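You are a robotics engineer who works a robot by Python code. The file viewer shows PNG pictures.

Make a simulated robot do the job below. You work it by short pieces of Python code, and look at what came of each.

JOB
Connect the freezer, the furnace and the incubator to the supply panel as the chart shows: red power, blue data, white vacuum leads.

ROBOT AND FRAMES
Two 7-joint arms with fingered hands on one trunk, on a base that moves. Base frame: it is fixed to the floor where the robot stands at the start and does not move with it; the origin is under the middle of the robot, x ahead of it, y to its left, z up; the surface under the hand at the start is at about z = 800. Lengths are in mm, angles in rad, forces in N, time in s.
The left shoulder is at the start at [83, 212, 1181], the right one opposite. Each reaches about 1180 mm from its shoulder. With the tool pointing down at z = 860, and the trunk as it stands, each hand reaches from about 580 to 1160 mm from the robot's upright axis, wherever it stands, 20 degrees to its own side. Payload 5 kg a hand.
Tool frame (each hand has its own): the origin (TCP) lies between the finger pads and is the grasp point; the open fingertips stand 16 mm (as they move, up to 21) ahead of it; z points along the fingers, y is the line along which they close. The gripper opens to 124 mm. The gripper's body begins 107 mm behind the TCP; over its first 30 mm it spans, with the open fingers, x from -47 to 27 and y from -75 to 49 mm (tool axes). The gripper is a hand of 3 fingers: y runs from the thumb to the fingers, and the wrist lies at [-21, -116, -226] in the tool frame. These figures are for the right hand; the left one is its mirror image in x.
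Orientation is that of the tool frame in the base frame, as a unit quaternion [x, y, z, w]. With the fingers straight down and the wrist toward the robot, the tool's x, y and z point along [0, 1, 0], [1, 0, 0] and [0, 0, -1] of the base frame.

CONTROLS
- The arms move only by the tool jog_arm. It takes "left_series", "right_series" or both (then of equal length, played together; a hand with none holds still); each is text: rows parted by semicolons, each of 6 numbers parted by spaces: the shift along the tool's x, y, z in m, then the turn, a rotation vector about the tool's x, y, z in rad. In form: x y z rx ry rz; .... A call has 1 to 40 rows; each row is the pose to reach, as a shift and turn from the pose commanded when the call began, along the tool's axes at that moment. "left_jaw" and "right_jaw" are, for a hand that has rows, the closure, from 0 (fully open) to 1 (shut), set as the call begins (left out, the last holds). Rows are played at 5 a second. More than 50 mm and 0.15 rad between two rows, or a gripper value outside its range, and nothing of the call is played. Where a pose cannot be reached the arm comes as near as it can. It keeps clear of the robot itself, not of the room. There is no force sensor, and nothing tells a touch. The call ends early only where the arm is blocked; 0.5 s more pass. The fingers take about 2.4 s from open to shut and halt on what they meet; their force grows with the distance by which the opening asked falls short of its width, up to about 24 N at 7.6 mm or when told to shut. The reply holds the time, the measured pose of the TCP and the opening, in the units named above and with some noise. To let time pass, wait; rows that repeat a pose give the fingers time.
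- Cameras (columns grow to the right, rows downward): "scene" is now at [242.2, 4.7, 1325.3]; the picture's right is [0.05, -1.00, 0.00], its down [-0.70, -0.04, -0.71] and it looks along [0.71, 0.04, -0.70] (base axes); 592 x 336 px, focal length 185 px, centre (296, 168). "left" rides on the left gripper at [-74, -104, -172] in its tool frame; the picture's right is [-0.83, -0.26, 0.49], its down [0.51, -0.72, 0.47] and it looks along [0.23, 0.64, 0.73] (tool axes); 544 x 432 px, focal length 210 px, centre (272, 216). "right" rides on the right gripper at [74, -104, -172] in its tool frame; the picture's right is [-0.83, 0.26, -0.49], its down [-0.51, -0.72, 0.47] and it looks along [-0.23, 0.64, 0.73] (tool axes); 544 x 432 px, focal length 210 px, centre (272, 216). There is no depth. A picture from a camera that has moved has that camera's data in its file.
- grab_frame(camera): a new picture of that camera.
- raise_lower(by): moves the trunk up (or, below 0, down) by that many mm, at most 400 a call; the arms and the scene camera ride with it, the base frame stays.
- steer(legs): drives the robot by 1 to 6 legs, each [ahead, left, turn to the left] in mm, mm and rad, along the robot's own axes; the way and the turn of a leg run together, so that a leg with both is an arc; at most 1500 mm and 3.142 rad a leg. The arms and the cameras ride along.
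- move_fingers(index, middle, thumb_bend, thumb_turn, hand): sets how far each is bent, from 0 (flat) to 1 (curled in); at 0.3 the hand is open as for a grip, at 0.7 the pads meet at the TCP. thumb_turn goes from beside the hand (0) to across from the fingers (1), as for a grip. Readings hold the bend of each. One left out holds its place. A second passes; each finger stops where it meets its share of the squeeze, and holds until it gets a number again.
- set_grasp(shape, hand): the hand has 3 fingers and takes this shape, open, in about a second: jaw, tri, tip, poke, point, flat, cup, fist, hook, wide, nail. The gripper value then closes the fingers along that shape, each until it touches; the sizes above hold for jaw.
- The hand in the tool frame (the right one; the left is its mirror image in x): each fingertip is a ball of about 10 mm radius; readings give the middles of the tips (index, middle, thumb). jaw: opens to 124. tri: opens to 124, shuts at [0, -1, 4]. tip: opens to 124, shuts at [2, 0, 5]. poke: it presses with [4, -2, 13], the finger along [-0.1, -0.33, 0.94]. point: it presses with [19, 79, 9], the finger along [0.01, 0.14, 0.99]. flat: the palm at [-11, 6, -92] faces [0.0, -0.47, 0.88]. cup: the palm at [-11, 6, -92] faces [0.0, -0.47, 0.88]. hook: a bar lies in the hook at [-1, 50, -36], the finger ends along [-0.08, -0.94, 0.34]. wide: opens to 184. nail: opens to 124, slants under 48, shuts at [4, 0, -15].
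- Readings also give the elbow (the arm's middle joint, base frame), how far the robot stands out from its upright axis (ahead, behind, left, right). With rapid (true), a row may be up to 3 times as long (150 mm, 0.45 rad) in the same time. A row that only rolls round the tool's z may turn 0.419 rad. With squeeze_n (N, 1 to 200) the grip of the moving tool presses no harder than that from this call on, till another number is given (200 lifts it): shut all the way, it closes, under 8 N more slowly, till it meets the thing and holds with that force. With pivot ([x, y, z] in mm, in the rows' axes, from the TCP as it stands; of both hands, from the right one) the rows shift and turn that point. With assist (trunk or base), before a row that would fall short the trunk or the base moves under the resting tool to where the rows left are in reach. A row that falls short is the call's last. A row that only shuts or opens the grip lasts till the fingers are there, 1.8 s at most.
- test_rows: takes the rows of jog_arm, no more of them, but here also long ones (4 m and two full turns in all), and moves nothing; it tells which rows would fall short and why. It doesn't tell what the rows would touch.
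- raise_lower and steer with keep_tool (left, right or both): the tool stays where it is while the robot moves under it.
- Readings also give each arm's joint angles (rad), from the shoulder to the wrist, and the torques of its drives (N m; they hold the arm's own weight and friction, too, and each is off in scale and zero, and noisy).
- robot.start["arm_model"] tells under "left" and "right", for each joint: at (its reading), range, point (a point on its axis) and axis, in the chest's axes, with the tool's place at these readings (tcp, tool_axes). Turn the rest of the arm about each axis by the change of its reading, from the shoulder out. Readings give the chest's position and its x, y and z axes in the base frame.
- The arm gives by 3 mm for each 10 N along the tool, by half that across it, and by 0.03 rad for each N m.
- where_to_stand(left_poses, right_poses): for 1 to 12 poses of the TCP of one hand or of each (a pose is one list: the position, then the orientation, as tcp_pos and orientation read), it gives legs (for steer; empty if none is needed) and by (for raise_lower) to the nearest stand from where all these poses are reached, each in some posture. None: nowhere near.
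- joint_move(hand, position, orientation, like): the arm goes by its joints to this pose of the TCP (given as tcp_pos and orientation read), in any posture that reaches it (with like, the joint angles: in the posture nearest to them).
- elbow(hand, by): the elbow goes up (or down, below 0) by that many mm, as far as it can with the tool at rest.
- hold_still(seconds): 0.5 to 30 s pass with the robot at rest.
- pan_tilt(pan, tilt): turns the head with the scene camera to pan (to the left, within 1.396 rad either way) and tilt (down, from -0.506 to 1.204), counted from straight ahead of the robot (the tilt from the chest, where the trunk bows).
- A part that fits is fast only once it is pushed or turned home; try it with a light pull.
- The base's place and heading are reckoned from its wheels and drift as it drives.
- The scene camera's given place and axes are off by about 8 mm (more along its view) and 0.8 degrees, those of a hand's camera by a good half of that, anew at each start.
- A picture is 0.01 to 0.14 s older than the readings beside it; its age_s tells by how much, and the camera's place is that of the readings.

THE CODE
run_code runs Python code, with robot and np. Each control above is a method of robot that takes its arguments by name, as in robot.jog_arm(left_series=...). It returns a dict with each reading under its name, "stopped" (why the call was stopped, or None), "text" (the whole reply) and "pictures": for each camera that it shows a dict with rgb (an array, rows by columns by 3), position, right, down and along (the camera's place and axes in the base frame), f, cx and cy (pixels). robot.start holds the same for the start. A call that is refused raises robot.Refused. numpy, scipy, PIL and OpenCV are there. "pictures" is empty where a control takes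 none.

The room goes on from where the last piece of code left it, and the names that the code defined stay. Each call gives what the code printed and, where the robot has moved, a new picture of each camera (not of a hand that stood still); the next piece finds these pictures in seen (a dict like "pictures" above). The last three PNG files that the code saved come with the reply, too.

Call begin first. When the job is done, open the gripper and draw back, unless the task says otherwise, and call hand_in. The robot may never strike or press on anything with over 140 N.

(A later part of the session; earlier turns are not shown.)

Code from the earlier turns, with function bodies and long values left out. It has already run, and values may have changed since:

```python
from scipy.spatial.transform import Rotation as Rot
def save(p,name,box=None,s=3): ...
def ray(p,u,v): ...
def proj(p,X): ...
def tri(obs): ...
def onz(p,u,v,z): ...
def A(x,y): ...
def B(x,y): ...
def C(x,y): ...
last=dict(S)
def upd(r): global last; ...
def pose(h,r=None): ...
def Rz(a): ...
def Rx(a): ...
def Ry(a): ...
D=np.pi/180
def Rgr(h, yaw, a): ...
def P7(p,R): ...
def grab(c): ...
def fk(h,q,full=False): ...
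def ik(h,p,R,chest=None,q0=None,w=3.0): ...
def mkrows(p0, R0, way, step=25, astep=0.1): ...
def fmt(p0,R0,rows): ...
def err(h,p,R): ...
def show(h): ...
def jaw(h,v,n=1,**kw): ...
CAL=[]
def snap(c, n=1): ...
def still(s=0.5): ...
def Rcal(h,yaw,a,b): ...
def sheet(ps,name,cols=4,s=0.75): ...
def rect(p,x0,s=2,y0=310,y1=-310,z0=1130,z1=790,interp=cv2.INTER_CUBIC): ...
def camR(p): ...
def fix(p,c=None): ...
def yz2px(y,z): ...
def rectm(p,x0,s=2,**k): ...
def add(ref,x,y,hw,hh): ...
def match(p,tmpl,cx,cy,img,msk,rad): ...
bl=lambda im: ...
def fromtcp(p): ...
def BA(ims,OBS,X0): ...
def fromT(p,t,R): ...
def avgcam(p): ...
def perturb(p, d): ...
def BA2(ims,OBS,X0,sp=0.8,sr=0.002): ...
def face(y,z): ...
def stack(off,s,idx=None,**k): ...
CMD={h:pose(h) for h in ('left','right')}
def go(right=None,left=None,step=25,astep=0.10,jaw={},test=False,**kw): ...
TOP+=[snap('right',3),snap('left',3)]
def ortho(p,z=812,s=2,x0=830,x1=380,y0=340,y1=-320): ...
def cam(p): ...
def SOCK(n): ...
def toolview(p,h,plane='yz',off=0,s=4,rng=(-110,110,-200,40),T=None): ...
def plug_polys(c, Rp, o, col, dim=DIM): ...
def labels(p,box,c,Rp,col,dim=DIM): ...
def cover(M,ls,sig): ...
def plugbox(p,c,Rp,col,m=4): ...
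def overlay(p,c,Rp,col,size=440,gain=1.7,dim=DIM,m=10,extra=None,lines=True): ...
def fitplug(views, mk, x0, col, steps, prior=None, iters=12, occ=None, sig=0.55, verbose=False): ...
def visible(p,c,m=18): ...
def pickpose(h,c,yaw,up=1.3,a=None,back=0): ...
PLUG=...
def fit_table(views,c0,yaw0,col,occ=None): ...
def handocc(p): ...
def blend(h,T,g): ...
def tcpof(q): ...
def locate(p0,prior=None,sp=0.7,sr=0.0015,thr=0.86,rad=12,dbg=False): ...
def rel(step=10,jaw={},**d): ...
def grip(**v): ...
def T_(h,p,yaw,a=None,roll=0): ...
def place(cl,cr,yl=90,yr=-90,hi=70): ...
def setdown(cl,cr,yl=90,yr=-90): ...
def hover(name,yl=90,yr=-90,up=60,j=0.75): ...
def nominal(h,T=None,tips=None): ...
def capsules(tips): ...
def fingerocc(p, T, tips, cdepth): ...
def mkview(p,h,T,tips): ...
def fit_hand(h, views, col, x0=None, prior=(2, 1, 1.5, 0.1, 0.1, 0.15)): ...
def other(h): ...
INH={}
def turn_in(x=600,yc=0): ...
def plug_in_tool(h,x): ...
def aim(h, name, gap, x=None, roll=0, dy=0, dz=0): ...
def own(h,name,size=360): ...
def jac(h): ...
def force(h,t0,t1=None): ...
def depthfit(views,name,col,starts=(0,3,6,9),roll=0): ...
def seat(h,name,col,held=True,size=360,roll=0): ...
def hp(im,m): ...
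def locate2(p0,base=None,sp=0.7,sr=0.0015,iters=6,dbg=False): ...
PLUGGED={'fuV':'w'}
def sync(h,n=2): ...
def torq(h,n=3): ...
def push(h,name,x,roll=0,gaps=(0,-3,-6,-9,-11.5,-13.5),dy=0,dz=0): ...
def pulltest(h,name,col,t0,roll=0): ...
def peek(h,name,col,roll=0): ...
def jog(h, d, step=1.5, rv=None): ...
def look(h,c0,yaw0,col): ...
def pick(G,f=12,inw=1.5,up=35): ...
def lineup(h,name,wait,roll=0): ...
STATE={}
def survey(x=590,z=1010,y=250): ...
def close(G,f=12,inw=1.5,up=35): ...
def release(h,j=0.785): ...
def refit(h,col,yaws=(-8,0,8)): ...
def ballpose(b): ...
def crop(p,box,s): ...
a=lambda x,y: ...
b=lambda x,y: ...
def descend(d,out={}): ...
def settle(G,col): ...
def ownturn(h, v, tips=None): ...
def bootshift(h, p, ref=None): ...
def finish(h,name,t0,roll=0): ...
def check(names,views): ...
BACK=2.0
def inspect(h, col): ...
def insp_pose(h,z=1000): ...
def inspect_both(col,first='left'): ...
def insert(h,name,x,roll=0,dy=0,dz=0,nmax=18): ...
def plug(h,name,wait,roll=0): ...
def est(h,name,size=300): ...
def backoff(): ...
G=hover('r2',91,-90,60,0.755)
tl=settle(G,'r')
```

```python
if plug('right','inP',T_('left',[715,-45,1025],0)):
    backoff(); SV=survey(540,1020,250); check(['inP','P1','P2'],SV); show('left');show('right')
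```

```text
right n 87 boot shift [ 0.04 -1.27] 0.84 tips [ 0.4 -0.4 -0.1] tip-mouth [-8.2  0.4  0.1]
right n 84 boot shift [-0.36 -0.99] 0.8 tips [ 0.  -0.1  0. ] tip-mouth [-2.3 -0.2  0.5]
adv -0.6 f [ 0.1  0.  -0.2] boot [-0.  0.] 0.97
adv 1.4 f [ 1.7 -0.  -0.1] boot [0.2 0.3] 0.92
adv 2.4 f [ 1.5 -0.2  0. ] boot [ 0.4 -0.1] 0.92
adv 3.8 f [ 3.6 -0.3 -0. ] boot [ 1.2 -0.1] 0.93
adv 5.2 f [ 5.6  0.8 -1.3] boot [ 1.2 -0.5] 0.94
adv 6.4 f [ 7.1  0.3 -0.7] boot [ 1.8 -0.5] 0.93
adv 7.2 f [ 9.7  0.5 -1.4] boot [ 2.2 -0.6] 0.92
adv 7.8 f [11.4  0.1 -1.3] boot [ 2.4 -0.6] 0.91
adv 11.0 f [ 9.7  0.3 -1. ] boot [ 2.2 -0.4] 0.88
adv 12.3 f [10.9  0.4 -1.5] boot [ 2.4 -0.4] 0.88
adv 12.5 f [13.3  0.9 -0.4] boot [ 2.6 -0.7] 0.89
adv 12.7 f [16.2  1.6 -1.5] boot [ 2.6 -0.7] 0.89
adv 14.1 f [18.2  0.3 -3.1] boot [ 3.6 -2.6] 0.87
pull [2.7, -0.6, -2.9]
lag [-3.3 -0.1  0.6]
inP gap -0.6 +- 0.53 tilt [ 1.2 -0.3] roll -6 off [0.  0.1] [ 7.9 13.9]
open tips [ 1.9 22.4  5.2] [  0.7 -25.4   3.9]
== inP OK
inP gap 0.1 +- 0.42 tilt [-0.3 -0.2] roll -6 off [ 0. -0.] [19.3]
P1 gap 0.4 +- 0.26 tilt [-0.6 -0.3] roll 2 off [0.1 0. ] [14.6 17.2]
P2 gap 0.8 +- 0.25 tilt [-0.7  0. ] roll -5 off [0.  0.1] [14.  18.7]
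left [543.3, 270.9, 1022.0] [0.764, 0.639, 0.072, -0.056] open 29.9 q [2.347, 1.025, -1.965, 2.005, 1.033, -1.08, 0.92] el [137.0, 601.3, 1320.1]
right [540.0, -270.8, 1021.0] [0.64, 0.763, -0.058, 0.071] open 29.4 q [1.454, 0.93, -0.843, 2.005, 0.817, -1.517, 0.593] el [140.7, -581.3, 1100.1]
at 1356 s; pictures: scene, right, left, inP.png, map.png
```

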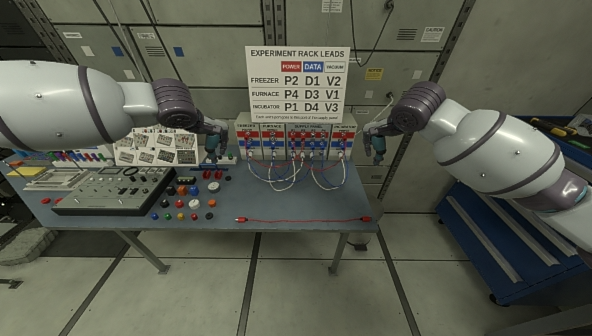

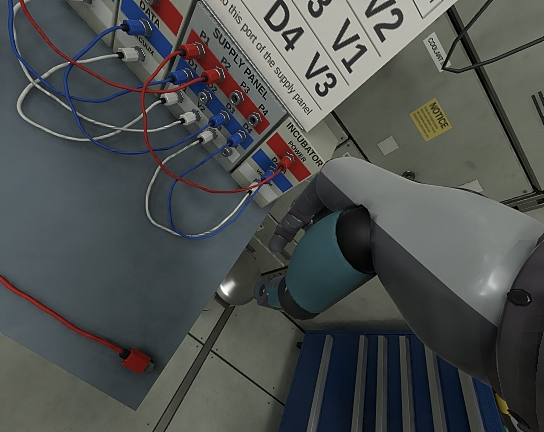

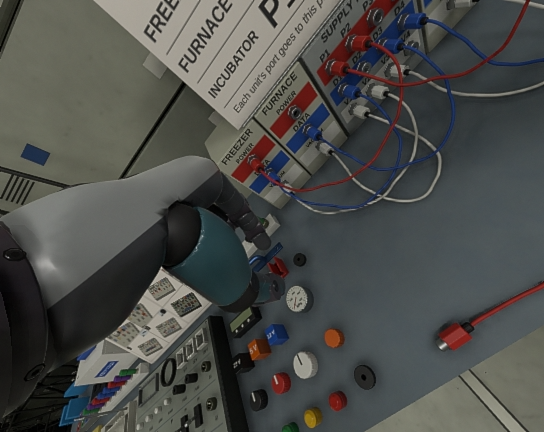

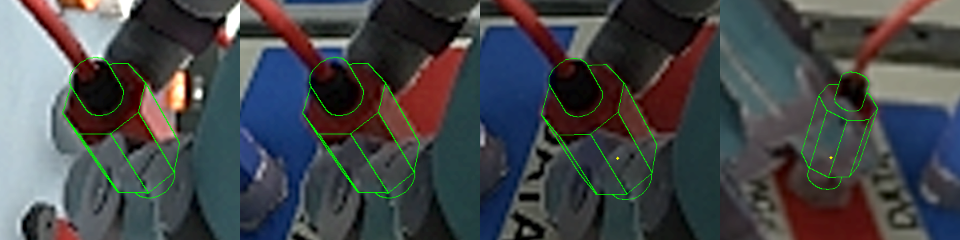

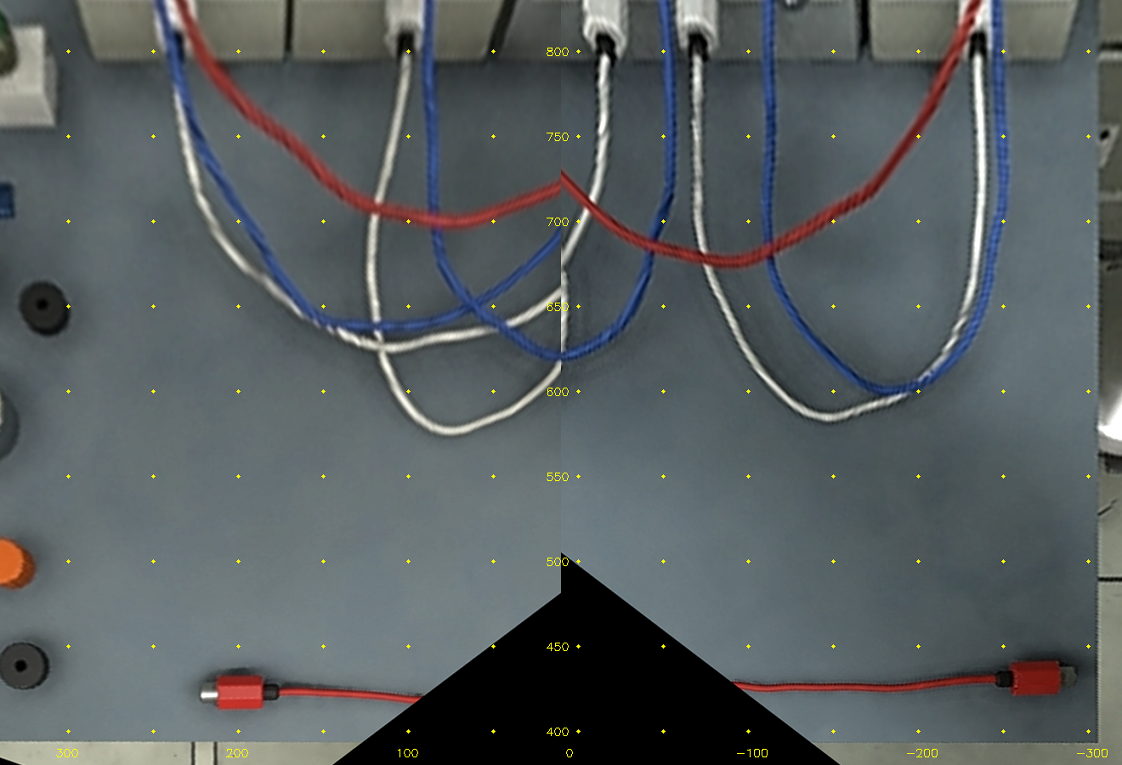

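```python
upd(robot.elbow(hand='right',by=160)); still(); sync('right'); sync('left'); show('right')
PLUG['r3']=((422,198),(431,-268))
go(left=pickpose('left',PLUG['r3'][0],90*D),right=pickpose('right',PLUG['r3'][1],-90*D),test=True)
G=hover('r3',90,-90,60,0.755); show('left'); show('right')
```

```text
right [540.0, -270.5, 1021.3] [0.64, 0.763, -0.058, 0.07] open 29.4 q [2.054, 1.052, -1.614, 2.005, 0.979, -1.216, 0.833] el [134.6, -611.1, 1258.1]
every row is in reach
left fingertips at the last pose, as now bent (base frame): [[446.0, 195.0, 811.0], [416.0, 165.0, 867.0], [395.0, 196.0, 813.0]]
right fingertips at the last pose, as now bent (base frame): [[456.0, -266.0, 809.0], [427.0, -236.0, 866.0], [404.0, -267.0, 812.0]]
left n 145 plug [421.5 197.8 810.1] yaw 89.3 [7.8]
right n 134 plug [ 431.  -267.3  810.1] yaw -88.1 [6.4]
29.9 29.4
left [422.0, 194.8, 874.9] [0.661, 0.659, 0.253, -0.253] open 29.9 q [2.166, 0.565, -2.182, 2.162, 0.717, -1.775, 1.468] el [289.2, 442.9, 1278.5]
right [430.3, -264.9, 873.1] [0.661, 0.66, -0.252, 0.252] open 29.4 q [1.92, 0.826, -1.906, 2.183, 0.482, -1.817, 1.183] el [216.9, -537.7, 1192.0]
at 1363 s; pictures: scene, right, left, a.png
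```

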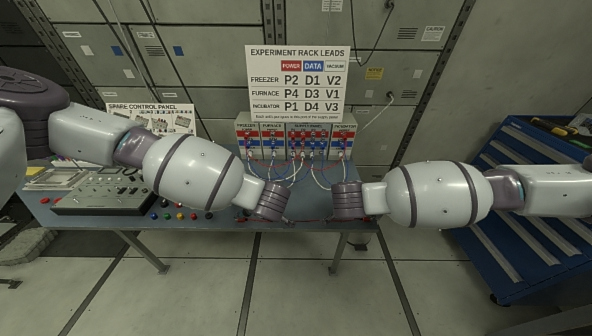

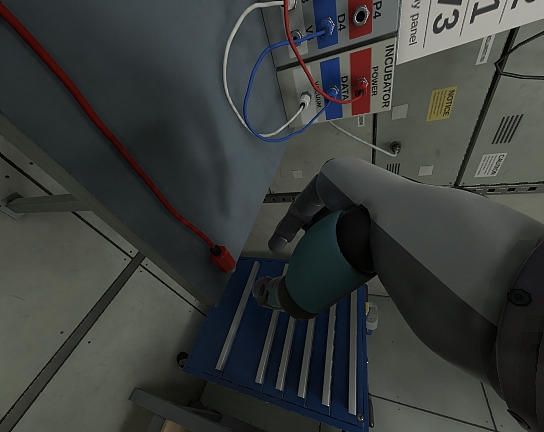

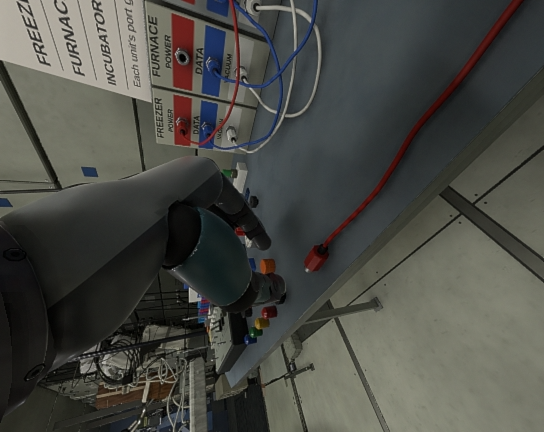

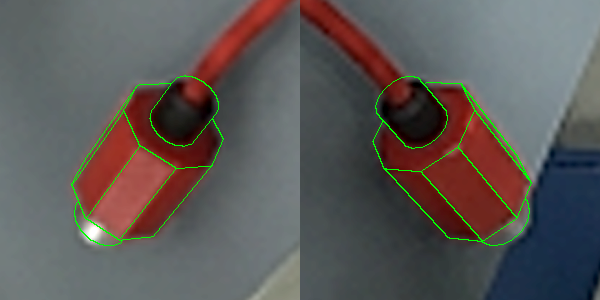

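```python
descend(G); tl=settle(G,'r'); sheet(tl,'a.png',2,0.8)
close(G)
rel(left=[60,-12,80],right=[55,12,80],step=15)
turn_in(545,-15)
inspect_both('r','right')
```

```text
left refit [-0.6 -1.1  0. ] 0.0
right refit [-0.2 -0.6  0. ] 0.3
left [[-1.1, 17.5, 5.3], [13.3, -2.7, -71.2], [0.1, -16.8, 3.1]]
right [[2.7, 17.3, 5.7], [-13.0, -2.9, -71.0], [-0.4, -17.7, 5.4]]
left n 17 234 130 dT [ 0.1 -0.1 -0. ] boot [-2.7 17.8  6.1] [ -1.1 -16.6   3.1]
left in hand [ 0.7 -0.9 -2.5] [ 6.  -4.4  1.5] pin [22.6 -0.5 -0.7] sd [0.13 0.11 0.13] [0.8 0.3 0.3] [23.5 25.2]
left in hand [ 1.  -1.5 -2. ] [ 5.9 -4.1  2.2] pin [22.9 -0.7 -0.4] sd [0.11 0.07 0.07] [0.7 0.3 0.3] [23.5 25.4  7.1]
right n 29 241 143 dT [ 0.   0.2 -0.1] boot [ 2.3 18.2  6.4] [  1.9 -16.5   3.4]
right in hand [ 1.2  0.1 -2.1] [-4.5 -4.4 -1.3] pin [23.1 -0.4 -0.3] sd [0.22 0.18 0.2 ] [1.5 0.4 0.4] [13.4 14.7]
right in hand [ 1.2  0.1 -1.9] [-7.1 -4.3 -1.6] pin [23.2 -0.5 -0.2] sd [0.14 0.1  0.1 ] [1.1 0.4 0.4] [13.5 14.7 16.4]
at 1400 s; pictures: scene, right, left, a.png, b.png
```

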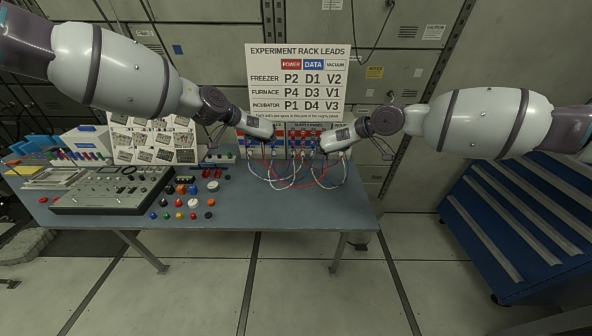

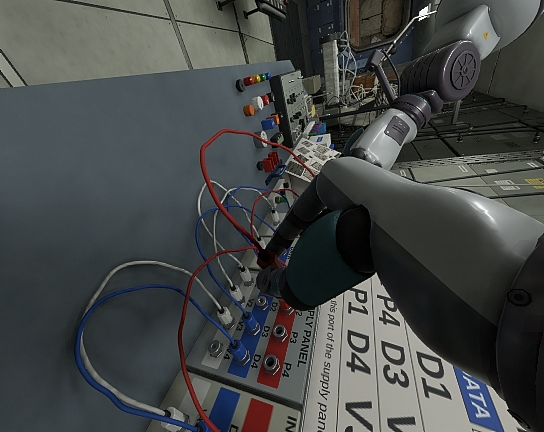

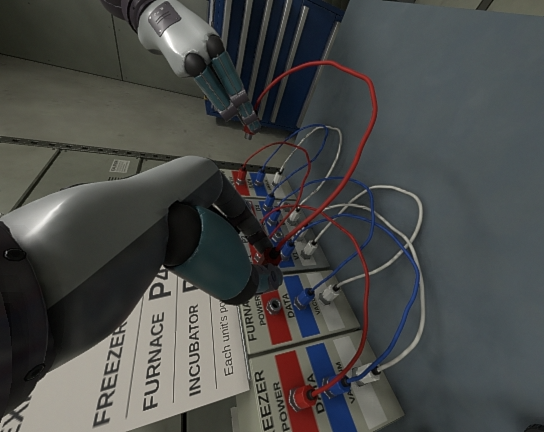

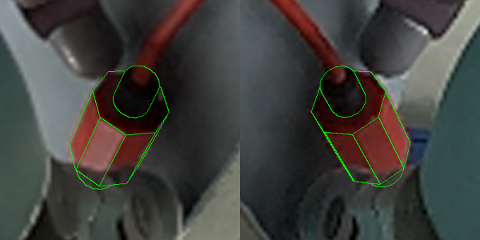

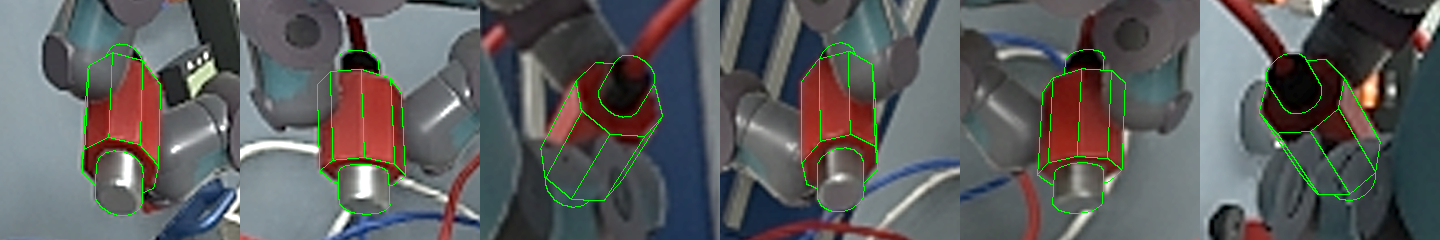

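```python
go(right=T_('right',[640,-130,1040],0),left=T_('left',[645,105,1040],0),step=20)
plug('right','P4',T_('left',[715,100,990],0))
```

```text
right n 230 boot shift [-0.36 -0.46] 0.81 tips [-1.2 -0.1  0.3] tip-mouth [-8.3  0.8 -0.5]
right n 233 boot shift [-0.15 -0.68] 0.83 tips [-1.2 -0.1  0.3] tip-mouth [-2.7 -0.   0.3]
adv -0.5 f [-0.   0.1  0.4] boot [-0.  0.] 0.96
adv 1.1 f [ 0.7 -0.3  0.5] boot [ 0.  -0.2] 0.90
adv 3.0 f [ 2.1 -0.  -0.6] boot [ 1.3 -1. ] 0.91
adv 4.2 f [2.8 0.3 0.6] boot [ 1.5 -0.9] 0.85
adv 5.2 f [ 4.1 -0.6  0.3] boot [ 1.6 -0.7] 0.91
adv 6.3 f [ 6.2 -0.1  0.8] boot [ 1.9 -0.8] 0.90
adv 7.5 f [ 8.4  1.1 -0.4] boot [ 1.7 -1.5] 0.90
adv 7.9 f [9.7 1.  0.6] boot [ 1.9 -1.5] 0.89
adv 8.9 f [12.6  1.4 -0.7] boot [ 2.1 -1.7] 0.90
adv 12.4 f [ 8.8  0.4 -0.1] boot [ 1.9 -1.7] 0.89
adv 12.7 f [11.2 -0.3 -1.3] boot [ 2.1 -1.6] 0.90
adv 13.1 f [14.   0.3 -2.3] boot [ 2.3 -1.6] 0.89
adv 13.7 f [16.7  0.2 -3.4] boot [ 2.5 -1.8] 0.90
adv 14.4 f [20.8  0.2 -4.4] boot [ 3.1 -2.1] 0.88
pull [4.8, 0.5, -3.1]
lag [-3.9  0.3  0.3]
P4 gap -0.7 +- 0.46 tilt [0.9 0.2] roll -6 off [-0.   0.1] [ 6.1 11. ]
open tips [ 1.4 23.6  4.5] [ -0.3 -23.7   4.6]
== P4 OK
at 1438 s; pictures: scene, right, left, P4.png
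```

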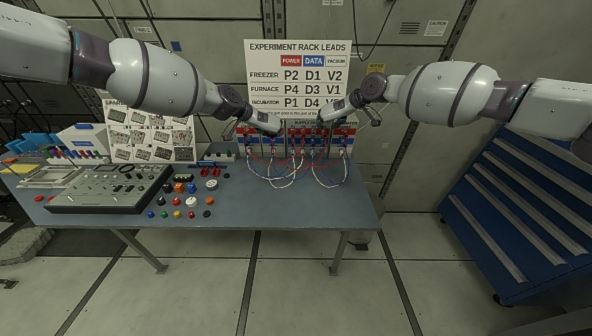

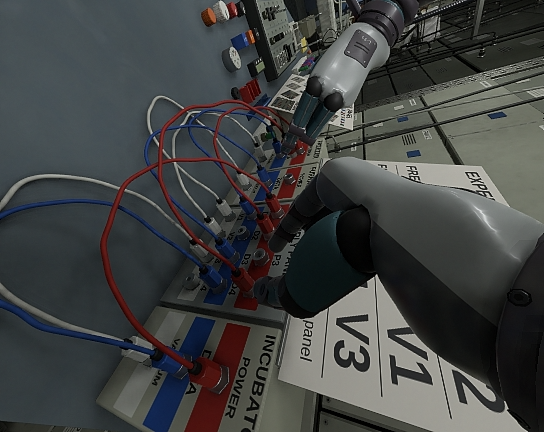

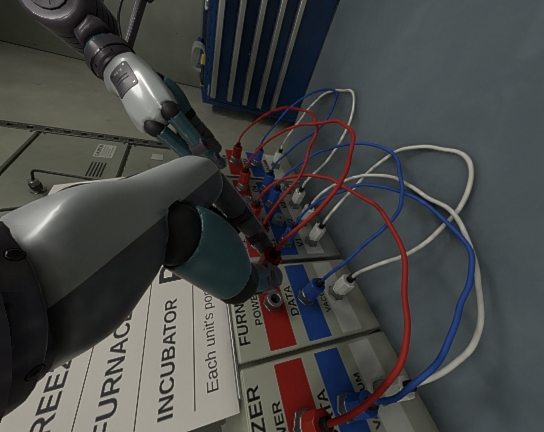

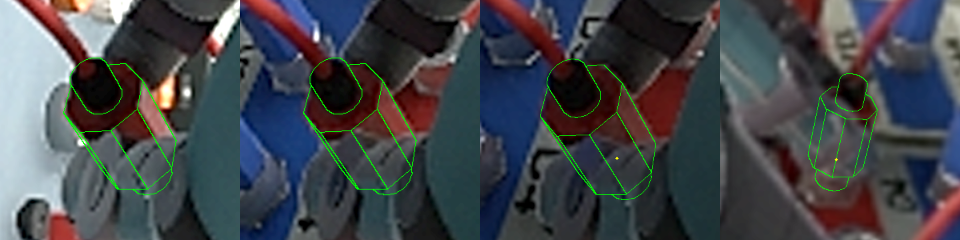

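```python
if plug('left','fuP',T_('right',[715,-50,1030],0)):
    backoff(); VW=list(survey(570,1040,250))
    for yl,yr,yaw,a,z in ((120,-120,20,30,1040),(260,-260,10,35,1030),(150,-150,-25,35,1040)):
        go(left=T_('left',[660,yl,z],yaw,a),right=T_('right',[660,yr,z],-yaw,a),step=22,astep=0.08); still(); VW+=[sync('left',3),sync('right',3)]
    names=['frP','fuP','P1','P2','P4','inP','frD','fuD','D1','D3','D4','inD','frV','fuV','V1','V2','V3','inV']
    sheet(check(names,VW),'a.png',6,1)
```

```text
left n 214 boot shift [ 0.58 -0.43] 0.82 tips [ 1.1 -0.4  0.7] tip-mouth [-8.2  0.4 -0.3]
left n 214 boot shift [ 0.79 -0.38] 0.81 tips [ 1.1 -0.4  0.7] tip-mouth [-3.  -0.8  0.5]
adv -1.1 f [ 0.5  0.4 -0.8] boot [-0.1 -0.6] 0.96
adv 0.6 f [0.9 0.3 0.7] boot [-0.2 -0. ] 0.96
adv 2.1 f [0.7 1.  1.6] boot [-1.2 -0.1] 0.95
adv 3.1 f [3.3 1.8 0.8] boot [-1.2  0.3] 0.94
adv 4.9 f [3.4 0.8 0.8] boot [-0.4 -0.3] 0.96
adv 5.7 f [6.6 1.1 0.2] boot [-0.7 -0.5] 0.94
adv 6.5 f [8.7 1.6 0.9] boot [-1.2  0.1] 0.90
adv 7.1 f [10.2  1.9  1.8] boot [-1.7 -0.2] 0.91
adv 10.0 f [7.9 1.7 1.7] boot [-1.2 -0.1] 0.90
adv 11.3 f [10.6  2.2  1.4] boot [-1.3 -0.3] 0.91
adv 11.7 f [12.8  0.9  1.6] boot [-1.3 -0.3] 0.90
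adv 12.2 f [14.3  1.5  1.1] boot [-1.5 -0.7] 0.88
adv 13.1 f [17.4  0.7 -1.5] boot [-2.2 -1.4] 0.87
pull [-0.4, -2.1, -4.7]
lag [-3.3 -0.2  0.4]
fuP gap 2.4 +- 0.38 tilt [ 2.9 -0.7] roll -5 off [0.  0.1] [ 6.  16.6]
== fuP NOT DONE
at 1468 s; pictures: scene, right, left, fuP.png
```

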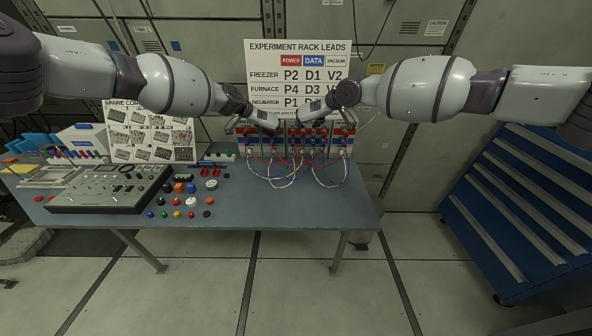

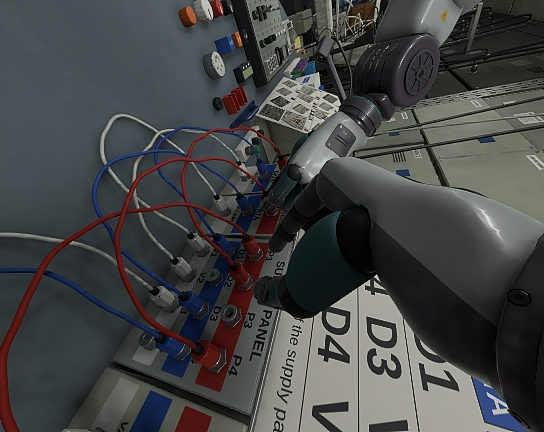

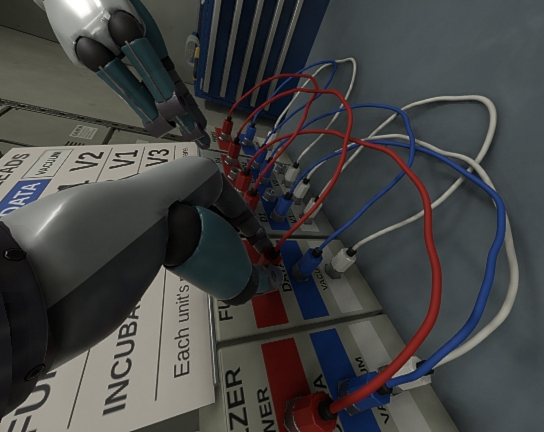

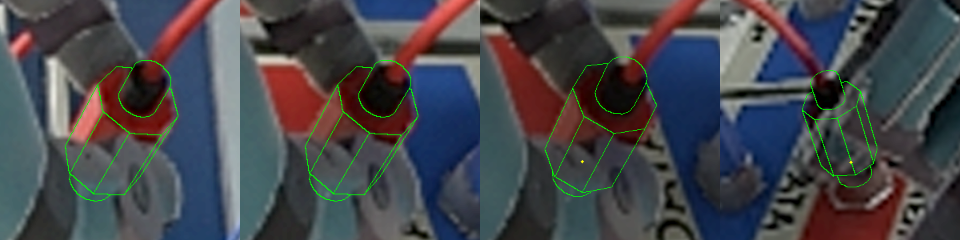

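```python
h='left'; nm='fuP'; t0=STATE[nm]['t0']
jog(h,[3.3,0,0]); grip(left=1.0,squeeze_n=17); still()
for i in range(7):
    jog(h,[1.6,0.12,-0.25]); f=force(h,t0,torq(h,1)); p=locate2(snap(h,2)); T=tcpof(p); print(T[0].round(1),f)
    if f[0]>17: break
jog(h,-(CMD[h][0]-T[0])*0.9,step=2); still(); sync(h)
grip(left=1.0,squeeze_n=5); jog(h,[-1.5,0,0]); still()
release(h); PLUGGED[nm]='r'
backoff(); VW=list(survey(570,1040,250))
for yl,yr,yaw,a,z in ((130,-130,20,30,1050),(260,-260,10,35,1040),(150,-150,-25,35,1050)):
    go(left=T_('left',[660,yl,z],yaw,a),right=T_('right',[660,yr,z],-yaw,a),step=22,astep=0.08); still(); VW+=[sync('left',3),sync('right',3)]
names=['frP','fuP','P1','P2','P4','inP','frD','fuD','D1','D3','D4','inD','frV','fuV','V1','V2','V3','inV']
sheet(check(names,VW),'a.png',6,1)
```

```text
[771.9 111.7 962.7] [ 2.5  0.9 -0.9]
[772.4 111.6 962.9] [5.6 0.5 0.7]
[772.6 111.6 963. ] [8.5 0.5 0.4]
[773.  111.6 963.1] [11.2  0.5  0.7]
[773.6 111.5 963.2] [12.2  0.2 -0.4]
[774.  111.8 963.4] [14.1 -0.2 -0. ]
[774.4 111.6 963.2] [15.5  2.  -0.6]
open tips [-2.3 22.5  6.4] [ -1.5 -23.6   4.6]
off: [('right', (array([-2.8,  1.5,  1.4]), array([-0.004, -0.002, -0.003]))), ('left', (array([-5.6,  2.1,  1.9]), array([-0.015,  0.005,  0.062])))]
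time: 1493.8
left_tcp_pos: [575.6, 267.9, 1038.1]
left_orientation: [0.782, 0.616, 0.075, -0.058]
left_opening: 26.6
left_shape: tip
left_bend: [0.59, 0.93, 0.61, 1.0]
left_fingertips: [[-1.7, 25.1, 5.5], [13.2, -4.3, -57.2], [0.5, -26.4, 4.4]]
left_joint angles: [1.21, 0.269, -0.073, 1.92, -2.855, 
Traceback (most recent call last):
  File "code96", line 10, in <module>
    backoff(); VW=list(survey(570,1040,250))
                       ~~~~~~^^^^^^^^^^^^^^
  File "code56", line 6, in survey
    go(left=T_('left',[x,y+20,z],80,10),right=T_('right',[x,-y-20,z],-80,10),step=25,astep=0.1); still()
    ~~^^^^^^^^^^^^^^^^^^^^^^^^^^^^^^^^^^^^^^^^^^^^^^^^^^^^^^^^^^^^^^^^^^^^^^^^^^^^^^^^^^^^^^^^^
  File "code15", line 31, in go
    raise RuntimeError('move fell short')
RuntimeError: move fell short
at 1494 s; pictures: scene, right, left
```

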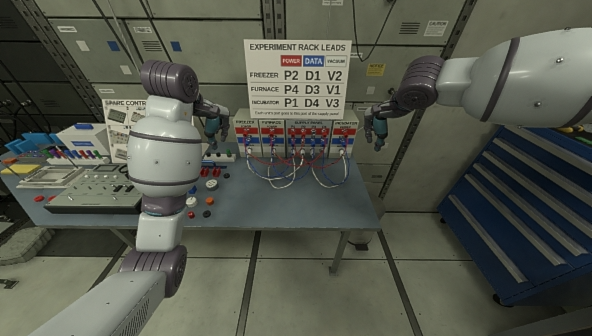

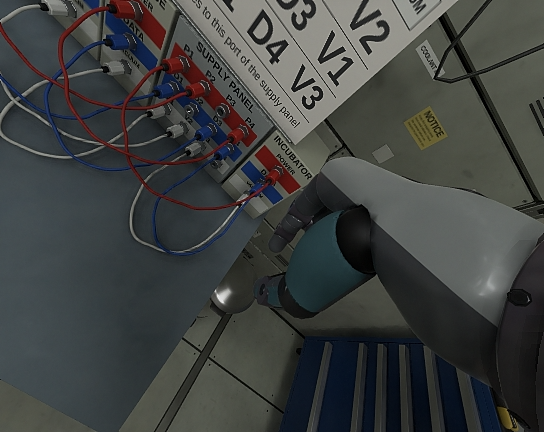

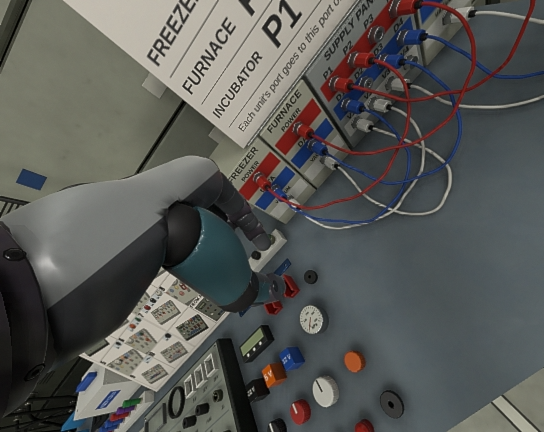

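```python
still(); show('left'); show('right'); print(last['left_joint torques'])
for h in CMD: CMD[h]=pose(h)
VW=[sync('left',3),sync('right',3)]
names=['frP','fuP','P1','P2','P4','inP','frD','fuD','D1','D3','D4','inD','frV','fuV','V1','V2','V3','inV']
sheet(check(names,VW),'a.png',6,1)
```

```text
left [575.6, 267.8, 1038.2] [0.782, 0.616, 0.075, -0.058] open 26.6 q [1.21, 0.269, -0.073, 1.92, -2.855, 1.937, 3.009] el [205.4, 335.3, 902.7]
right [572.7, -271.5, 1038.6] [0.638, 0.765, -0.054, 0.064] open 27.7 q [2.515, 0.962, -2.068, 1.922, 1.166, -1.026, 0.869] el [155.2, -586.8, 1343.7]
[39.64, 5.37, 6.58, 10.69, -0.25, -1.05, 0.24]
frP gap 1.0 +- 0.45 tilt [-0.5 -0.3] roll 1 off [0. 0.] [16.1]
fuP gap 0.4 +- 0.22 tilt [-0.5 -1. ] roll 0 off [0.  0.1] [14.1 17.9]
P1 gap 1.1 +- 0.24 tilt [-0.5 -0.7] roll 3 off [0.  0.1] [10.4 18.1]
P2 gap 0.7 +- 0.24 tilt [-0.2 -0.6] roll -4 off [0.  0.1] [12.2 17.9]
P4 gap 0.5 +- 0.52 tilt [-0.5 -0.1] roll -7 off [ 0. -0.] [16.8]
inP gap 0.3 +- 0.52 tilt [-0.3 -0.5] roll -4 off [ 0. -0.] [18.7]
frD gap 0.9 +- 0.64 tilt [-0.6 -0.3] roll 13 off [0.1 0. ] [18.8]
fuD gap 0.0 +- 0.25 tilt [-1.9 -1.3] roll 4 off [ 0. -0.] [13.  16.6]
D1 gap 0.6 +- 0.27 tilt [-1.1 -0.1] roll -7 off [-0.  0.] [10.7 16.4]
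D3 gap 0.3 +- 0.25 tilt [-1.4 -0.3] roll -3 off [-0. -0.] [16.8 15.4]
D4 gap 0.5 +- 0.21 tilt [-1.1  0.4] roll 6 off [-0.  0.] [16.  16.4]
inD gap 0.7 +- 0.67 tilt [-0.4 -0.5] roll -16 off [-0. -0.] [22.2]
frV gap 2.4 +- 0.41 tilt [0.5 1.1] roll -3 off [-0. -0.] [22.4]
fuV gap 0.3 +- 0.2 tilt [-0.5 -0.8] roll 4 off [0.1 0.1] [10.9 11.1]
V1 gap 0.7 +- 0.22 tilt [-0.5 -0.2] roll 16 off [-0.   0.1] [ 9.6 15.5]
V2 gap 0.3 +- 0.19 tilt [-0.2 -0.4] roll -3 off [0.  0.1] [ 9.9 13. ]
V3 gap -0.6 +- 0.24 tilt [ 0.6 -0.8] roll 4 off [0.1 0.1] [17.2 12.5]
inV gap 2.6 +- 0.28 tilt [ 0.4 -0.7] roll 4 off [-0.1  0. ] [26.7 27.9]
at 1494 s; pictures: scene, a.png
```

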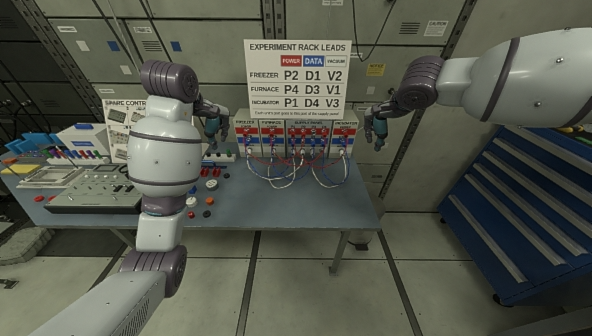

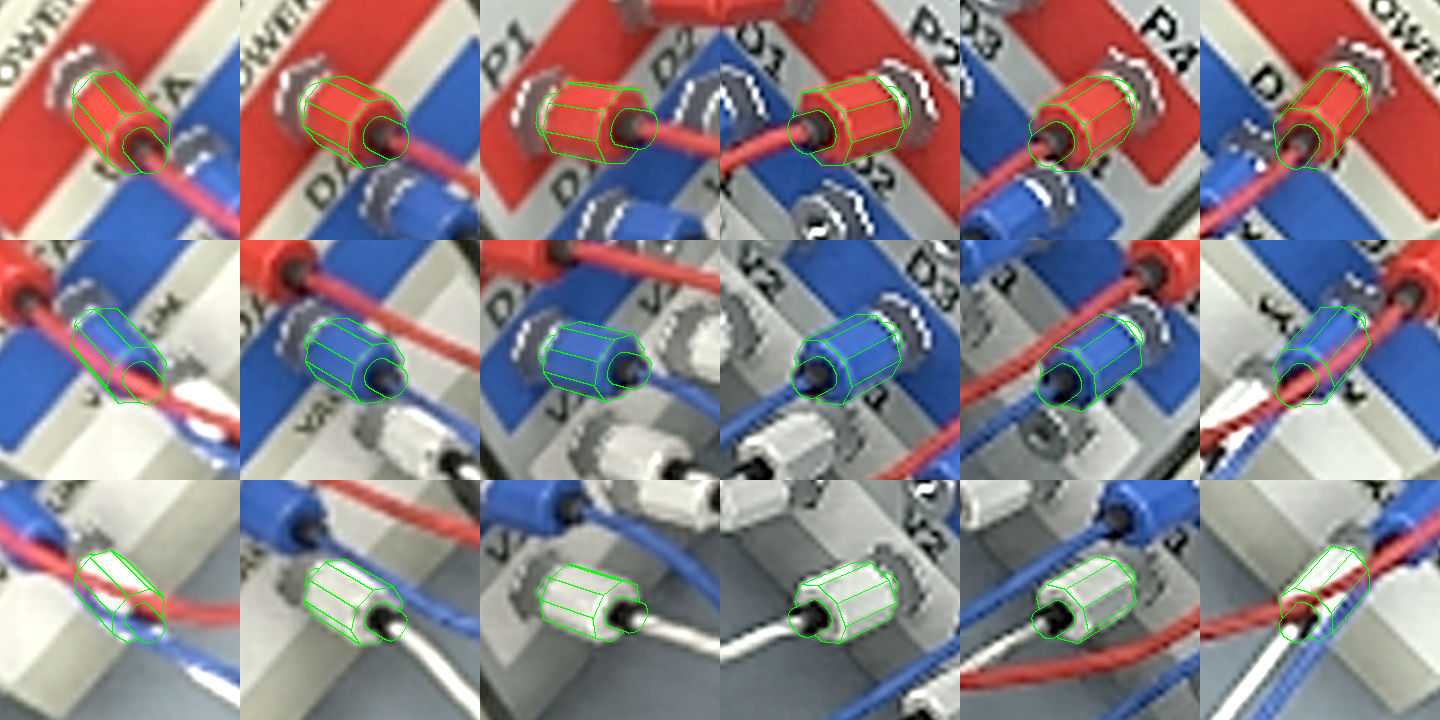

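```python
t=T_('left',[470,300,1130],45,20)
go(left=t,test=True)
go(left=t,step=15,astep=0.06); show('left')
q,e,m,el=ik('left',t[0],t[1],q0=[1.9,1.0,-1.2,2.1,1.1,-1.3,0.2]); print(q,e,m,el)
r=upd(robot.joint_move(hand='left',position=[float(v) for v in t[0]],orientation=[float(v) for v in Rot.from_matrix(t[1]).as_quat()],like=[float(v) for v in q]))
still(); show('left'); show('right')
for h in CMD: CMD[h]=pose(h)
```

```text
every row is in reach
left fingertips at the last pose, as now bent (base frame): [[488.0, 282.0, 1125.0], [461.0, 297.0, 1189.0], [452.0, 319.0, 1127.0]]
left [467.6, 299.6, 1131.0] [0.909, 0.378, 0.16, -0.066] open 26.6 q [1.26, 0.649, -0.099, 2.145, -2.173, 1.922, 2.871] el [169.6, 498.4, 974.5]
[ 1.886  1.231 -1.078  2.141  1.325 -1.258  0.015] 0.012031742860972368 0.3720427138778235 [  64.279  652.98  1211.476]
left [469.6, 298.8, 1129.5] [0.91, 0.377, 0.16, -0.065] open 26.6 q [1.876, 1.232, -1.065, 2.142, 1.325, -1.257, 0.014] el [63.1, 650.5, 1209.7]
right [572.4, -271.6, 1038.5] [0.639, 0.765, -0.055, 0.065] open 27.7 q [2.517, 0.962, -2.07, 1.923, 1.166, -1.026, 0.869] el [149.7, -587.0, 1344.3]
at 1504 s; pictures: scene, left
```

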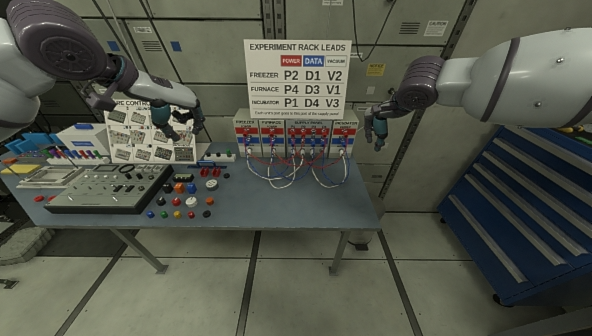

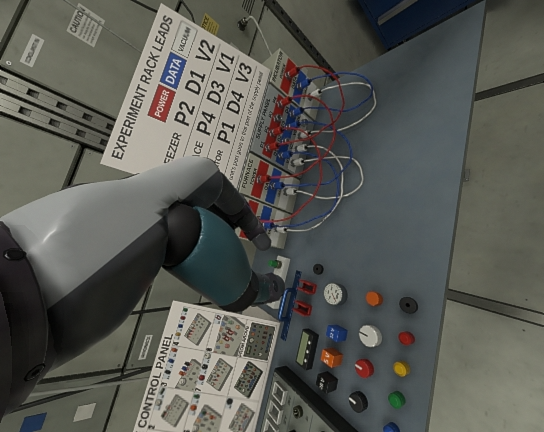

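```python
tL=[T_('left',[600,310,1070],20,40),T_('left',[700,310,1020],0,42)]; tR=[T_('right',[620,-300,1050],-30,30),T_('right',[700,-310,1020],0,42)]
go(left=tL,right=tR,test=True)
go(left=tL,right=tR,step=20,astep=0.08); still(); show('left'); show('right')
V2_=[sync('left',3),sync('right',3)]
go(left=T_('left',[690,250,1030],0,42),right=T_('right',[690,-250,1030],0,42),step=20); still(); V2_+=[sync('left',3),sync('right',3)]
print([v['n'] for v in V2_])
sheet(check(['frP','frD','frV'],V2_[::2])+check(['inP','inD','inV'],V2_[1::2]),'a.png',6,1)
```

```text
every row is in reach
left fingertips at the last pose, as now bent (base frame): [[704.0, 287.0, 1015.0], [672.0, 315.0, 1072.0], [703.0, 338.0, 1018.0]]
right fingertips at the last pose, as now bent (base frame): [[702.0, -285.0, 1015.0], [672.0, -314.0, 1071.0], [703.0, -336.0, 1017.0]]
left [700.6, 310.5, 1020.6] [0.933, 0.001, 0.361, -0.001] open 26.6 q [1.696, 0.972, -1.086, 1.497, 1.756, -0.871, -1.485] el [155.7, 590.7, 1137.7]
right [699.5, -310.0, 1020.1] [0.003, 0.934, -0.001, 0.357] open 27.7 q [2.175, 1.005, -1.792, 1.499, 2.155, -0.611, -1.632] el [158.2, -597.7, 1254.6]
[12, 14, 37, 53]
frP not seen
frD gap -0.3 +- 0.4 tilt [-1.1 -0.3] roll 6 off [ 0. -0.] [12.6 12.1]
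frV gap 1.1 +- 0.25 tilt [-0.4 -0.8] roll 2 off [-0.   0.1] [10.   9.8]
inP not seen
inD gap -0.1 +- 0.4 tilt [-0.7 -0.1] roll -8 off [-0.  0.] [16.5 14.7]
inV gap 0.5 +- 0.26 tilt [-0.5 -0.7] roll -3 off [0.3 0.1] [12.9 12.5]
at 1512 s; pictures: scene, right, left, a.png
```

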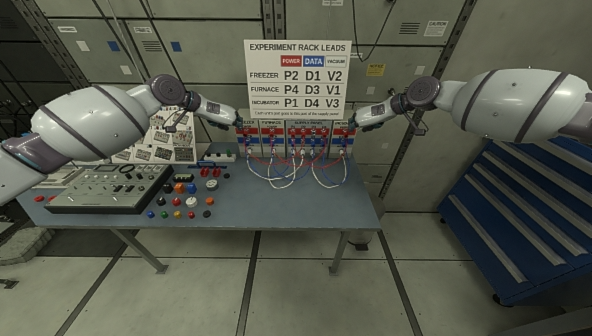

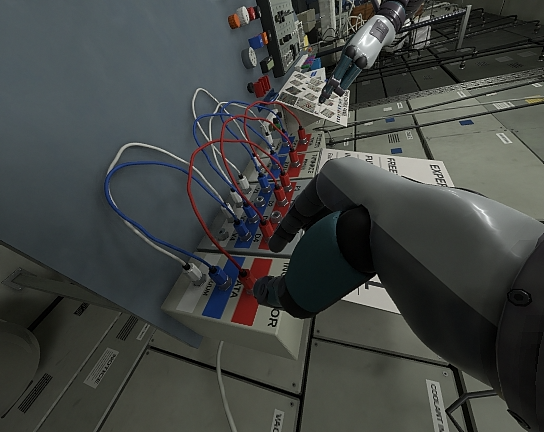

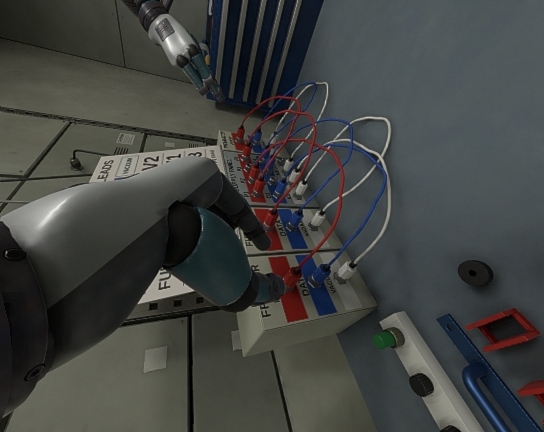

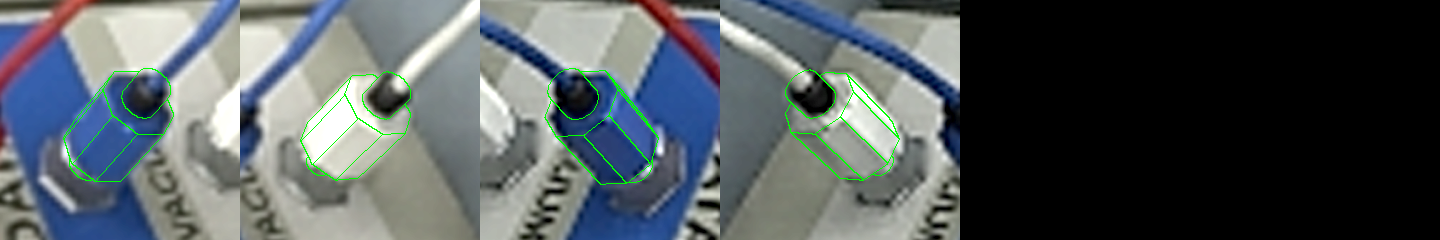

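```python
go(left=[T_('left',[580,270,1090],20,30),T_('left',[480,280,1120],60,20)],right=[T_('right',[580,-270,1090],-20,30),T_('right',[480,-280,1120],-60,20)],step=22,astep=0.08)
grip(left=0.0,right=0.0,squeeze_n=200); still(4)
show('left'); show('right')
pl=sync('left',3); pr=sync('right',3)
save(snap('scene',3),'a.png',(20,30,400,240),3.6)
save(np.clip(np.hstack([rect(pl,770,1.6,z0=1250,z1=790)[:,:500],rect(pr,770,1.6,z0=1250,z1=790)[:,500:]])*1.4,0,255).astype(np.uint8),'b.png',s=1)
save(np.hstack([ortho(pl,810,1.3,850,380,560,200),ortho(cam(CAL[0]|{}) if False else fix(avgcam(TOP[1])),810,1.3,850,380,560,200)]),'c.png',s=1)
```

```text
left [478.4, 281.1, 1120.8] [0.854, 0.49, 0.15, -0.088] open 116.9 q [1.904, 1.141, -1.124, 2.166, 1.127, -1.405, 0.346] el [101.9, 633.5, 1209.3]
right [478.4, -279.6, 1119.9] [0.492, 0.853, -0.087, 0.149] open 112.8 q [2.613, 1.148, -1.953, 2.168, 1.227, -1.122, 0.478] el [73.8, -637.3, 1334.9]
at 1528 s; pictures: scene, right, left, a.png, b.png, c.png
```

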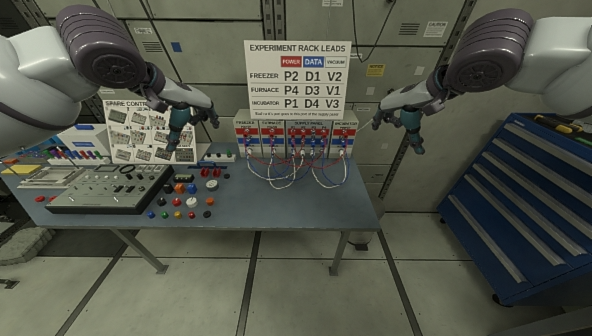

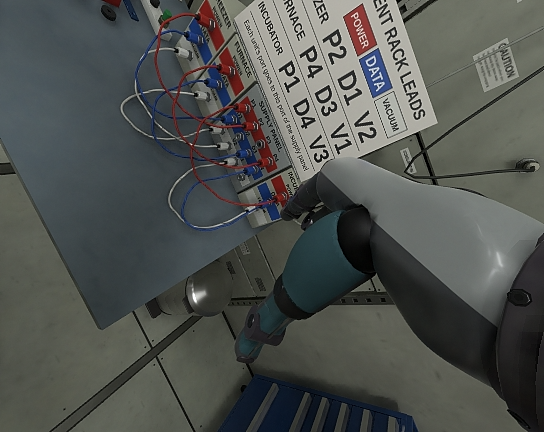

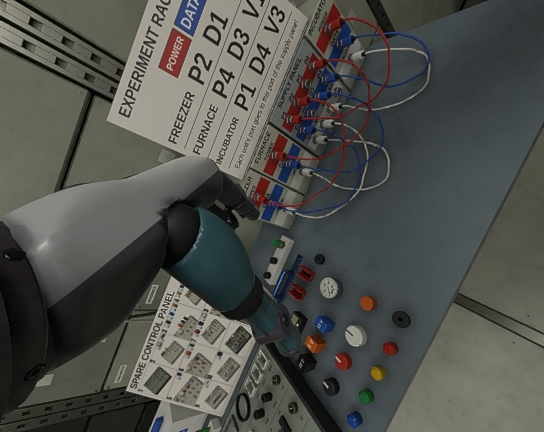

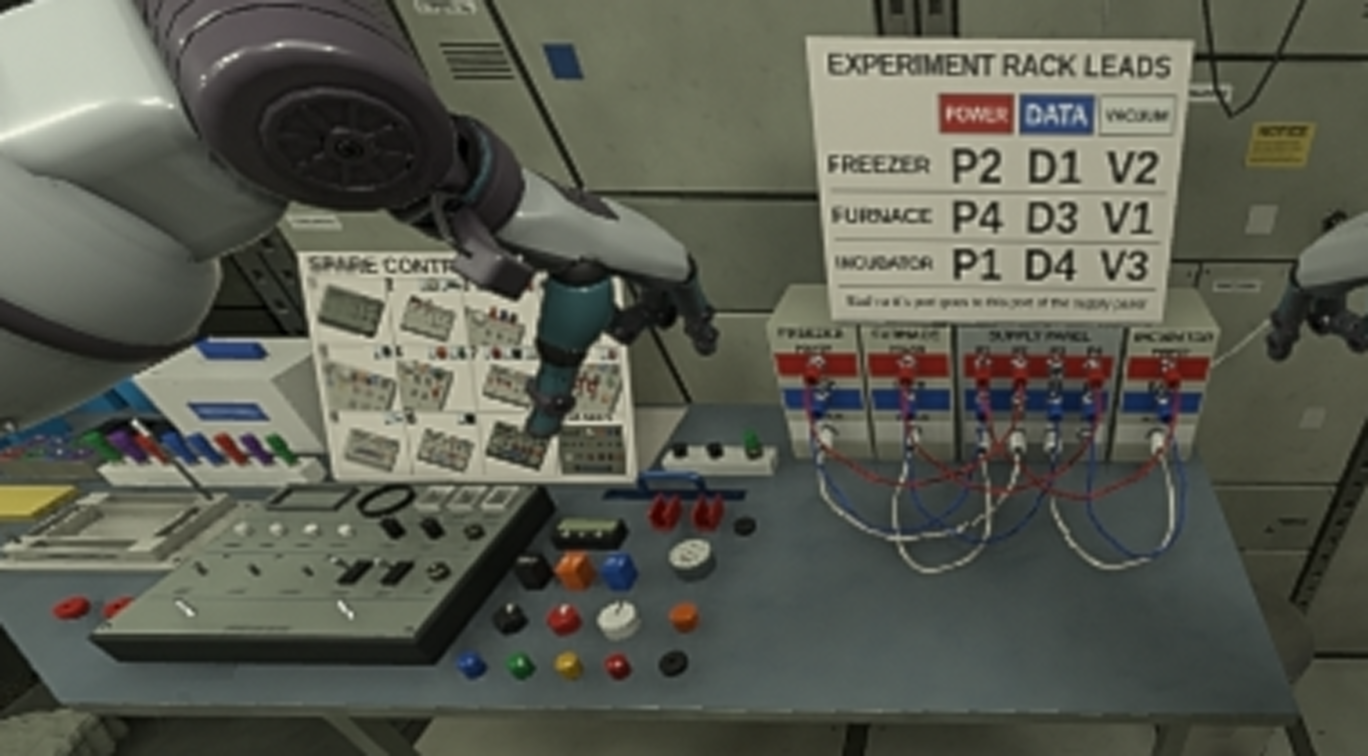

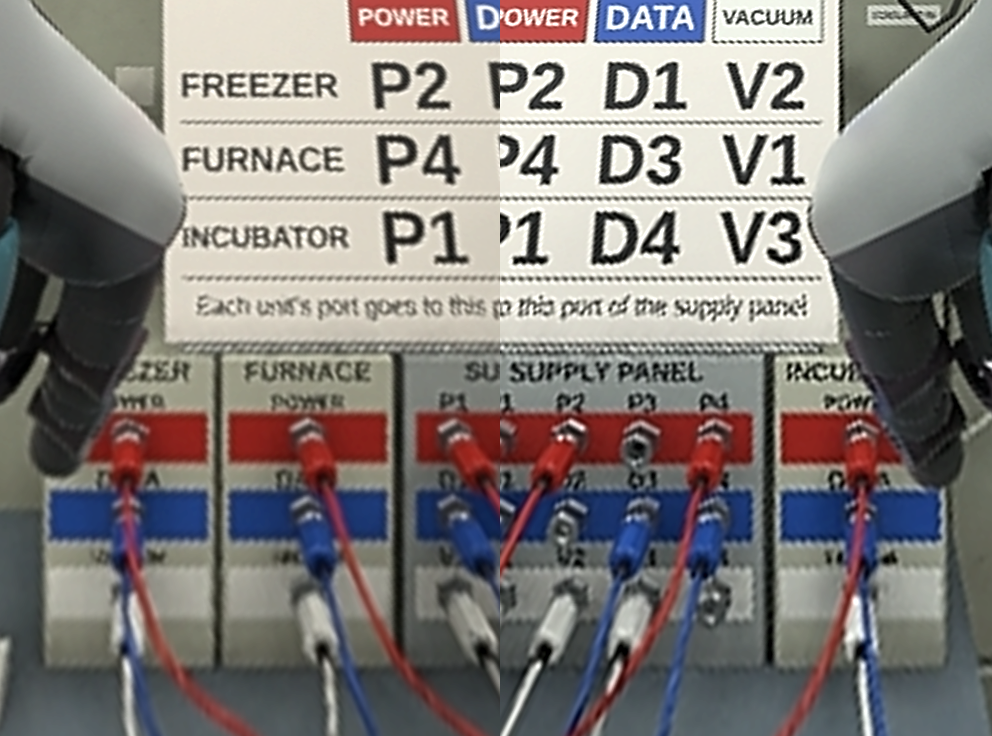

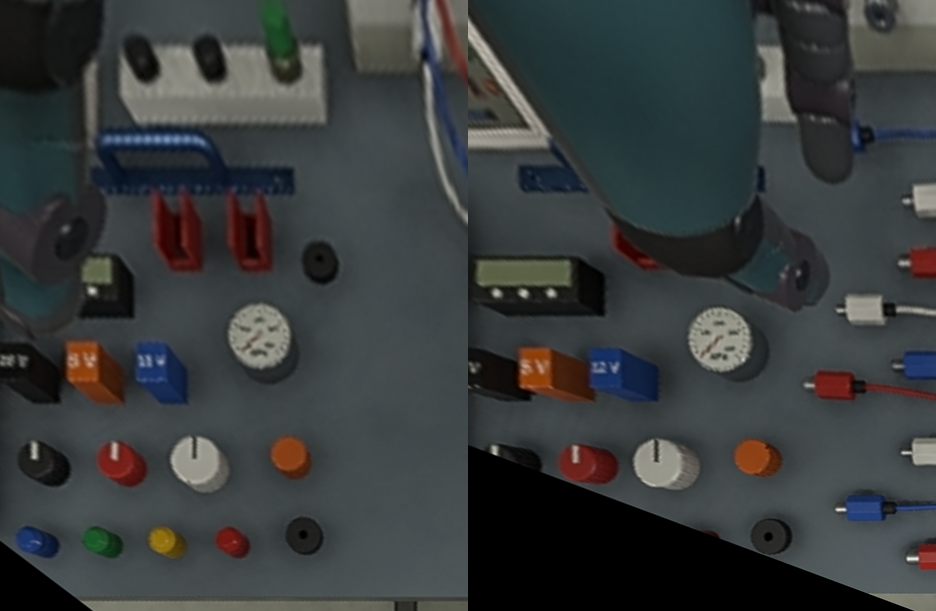

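Request:
hand_in()

```text
Handed in.
```

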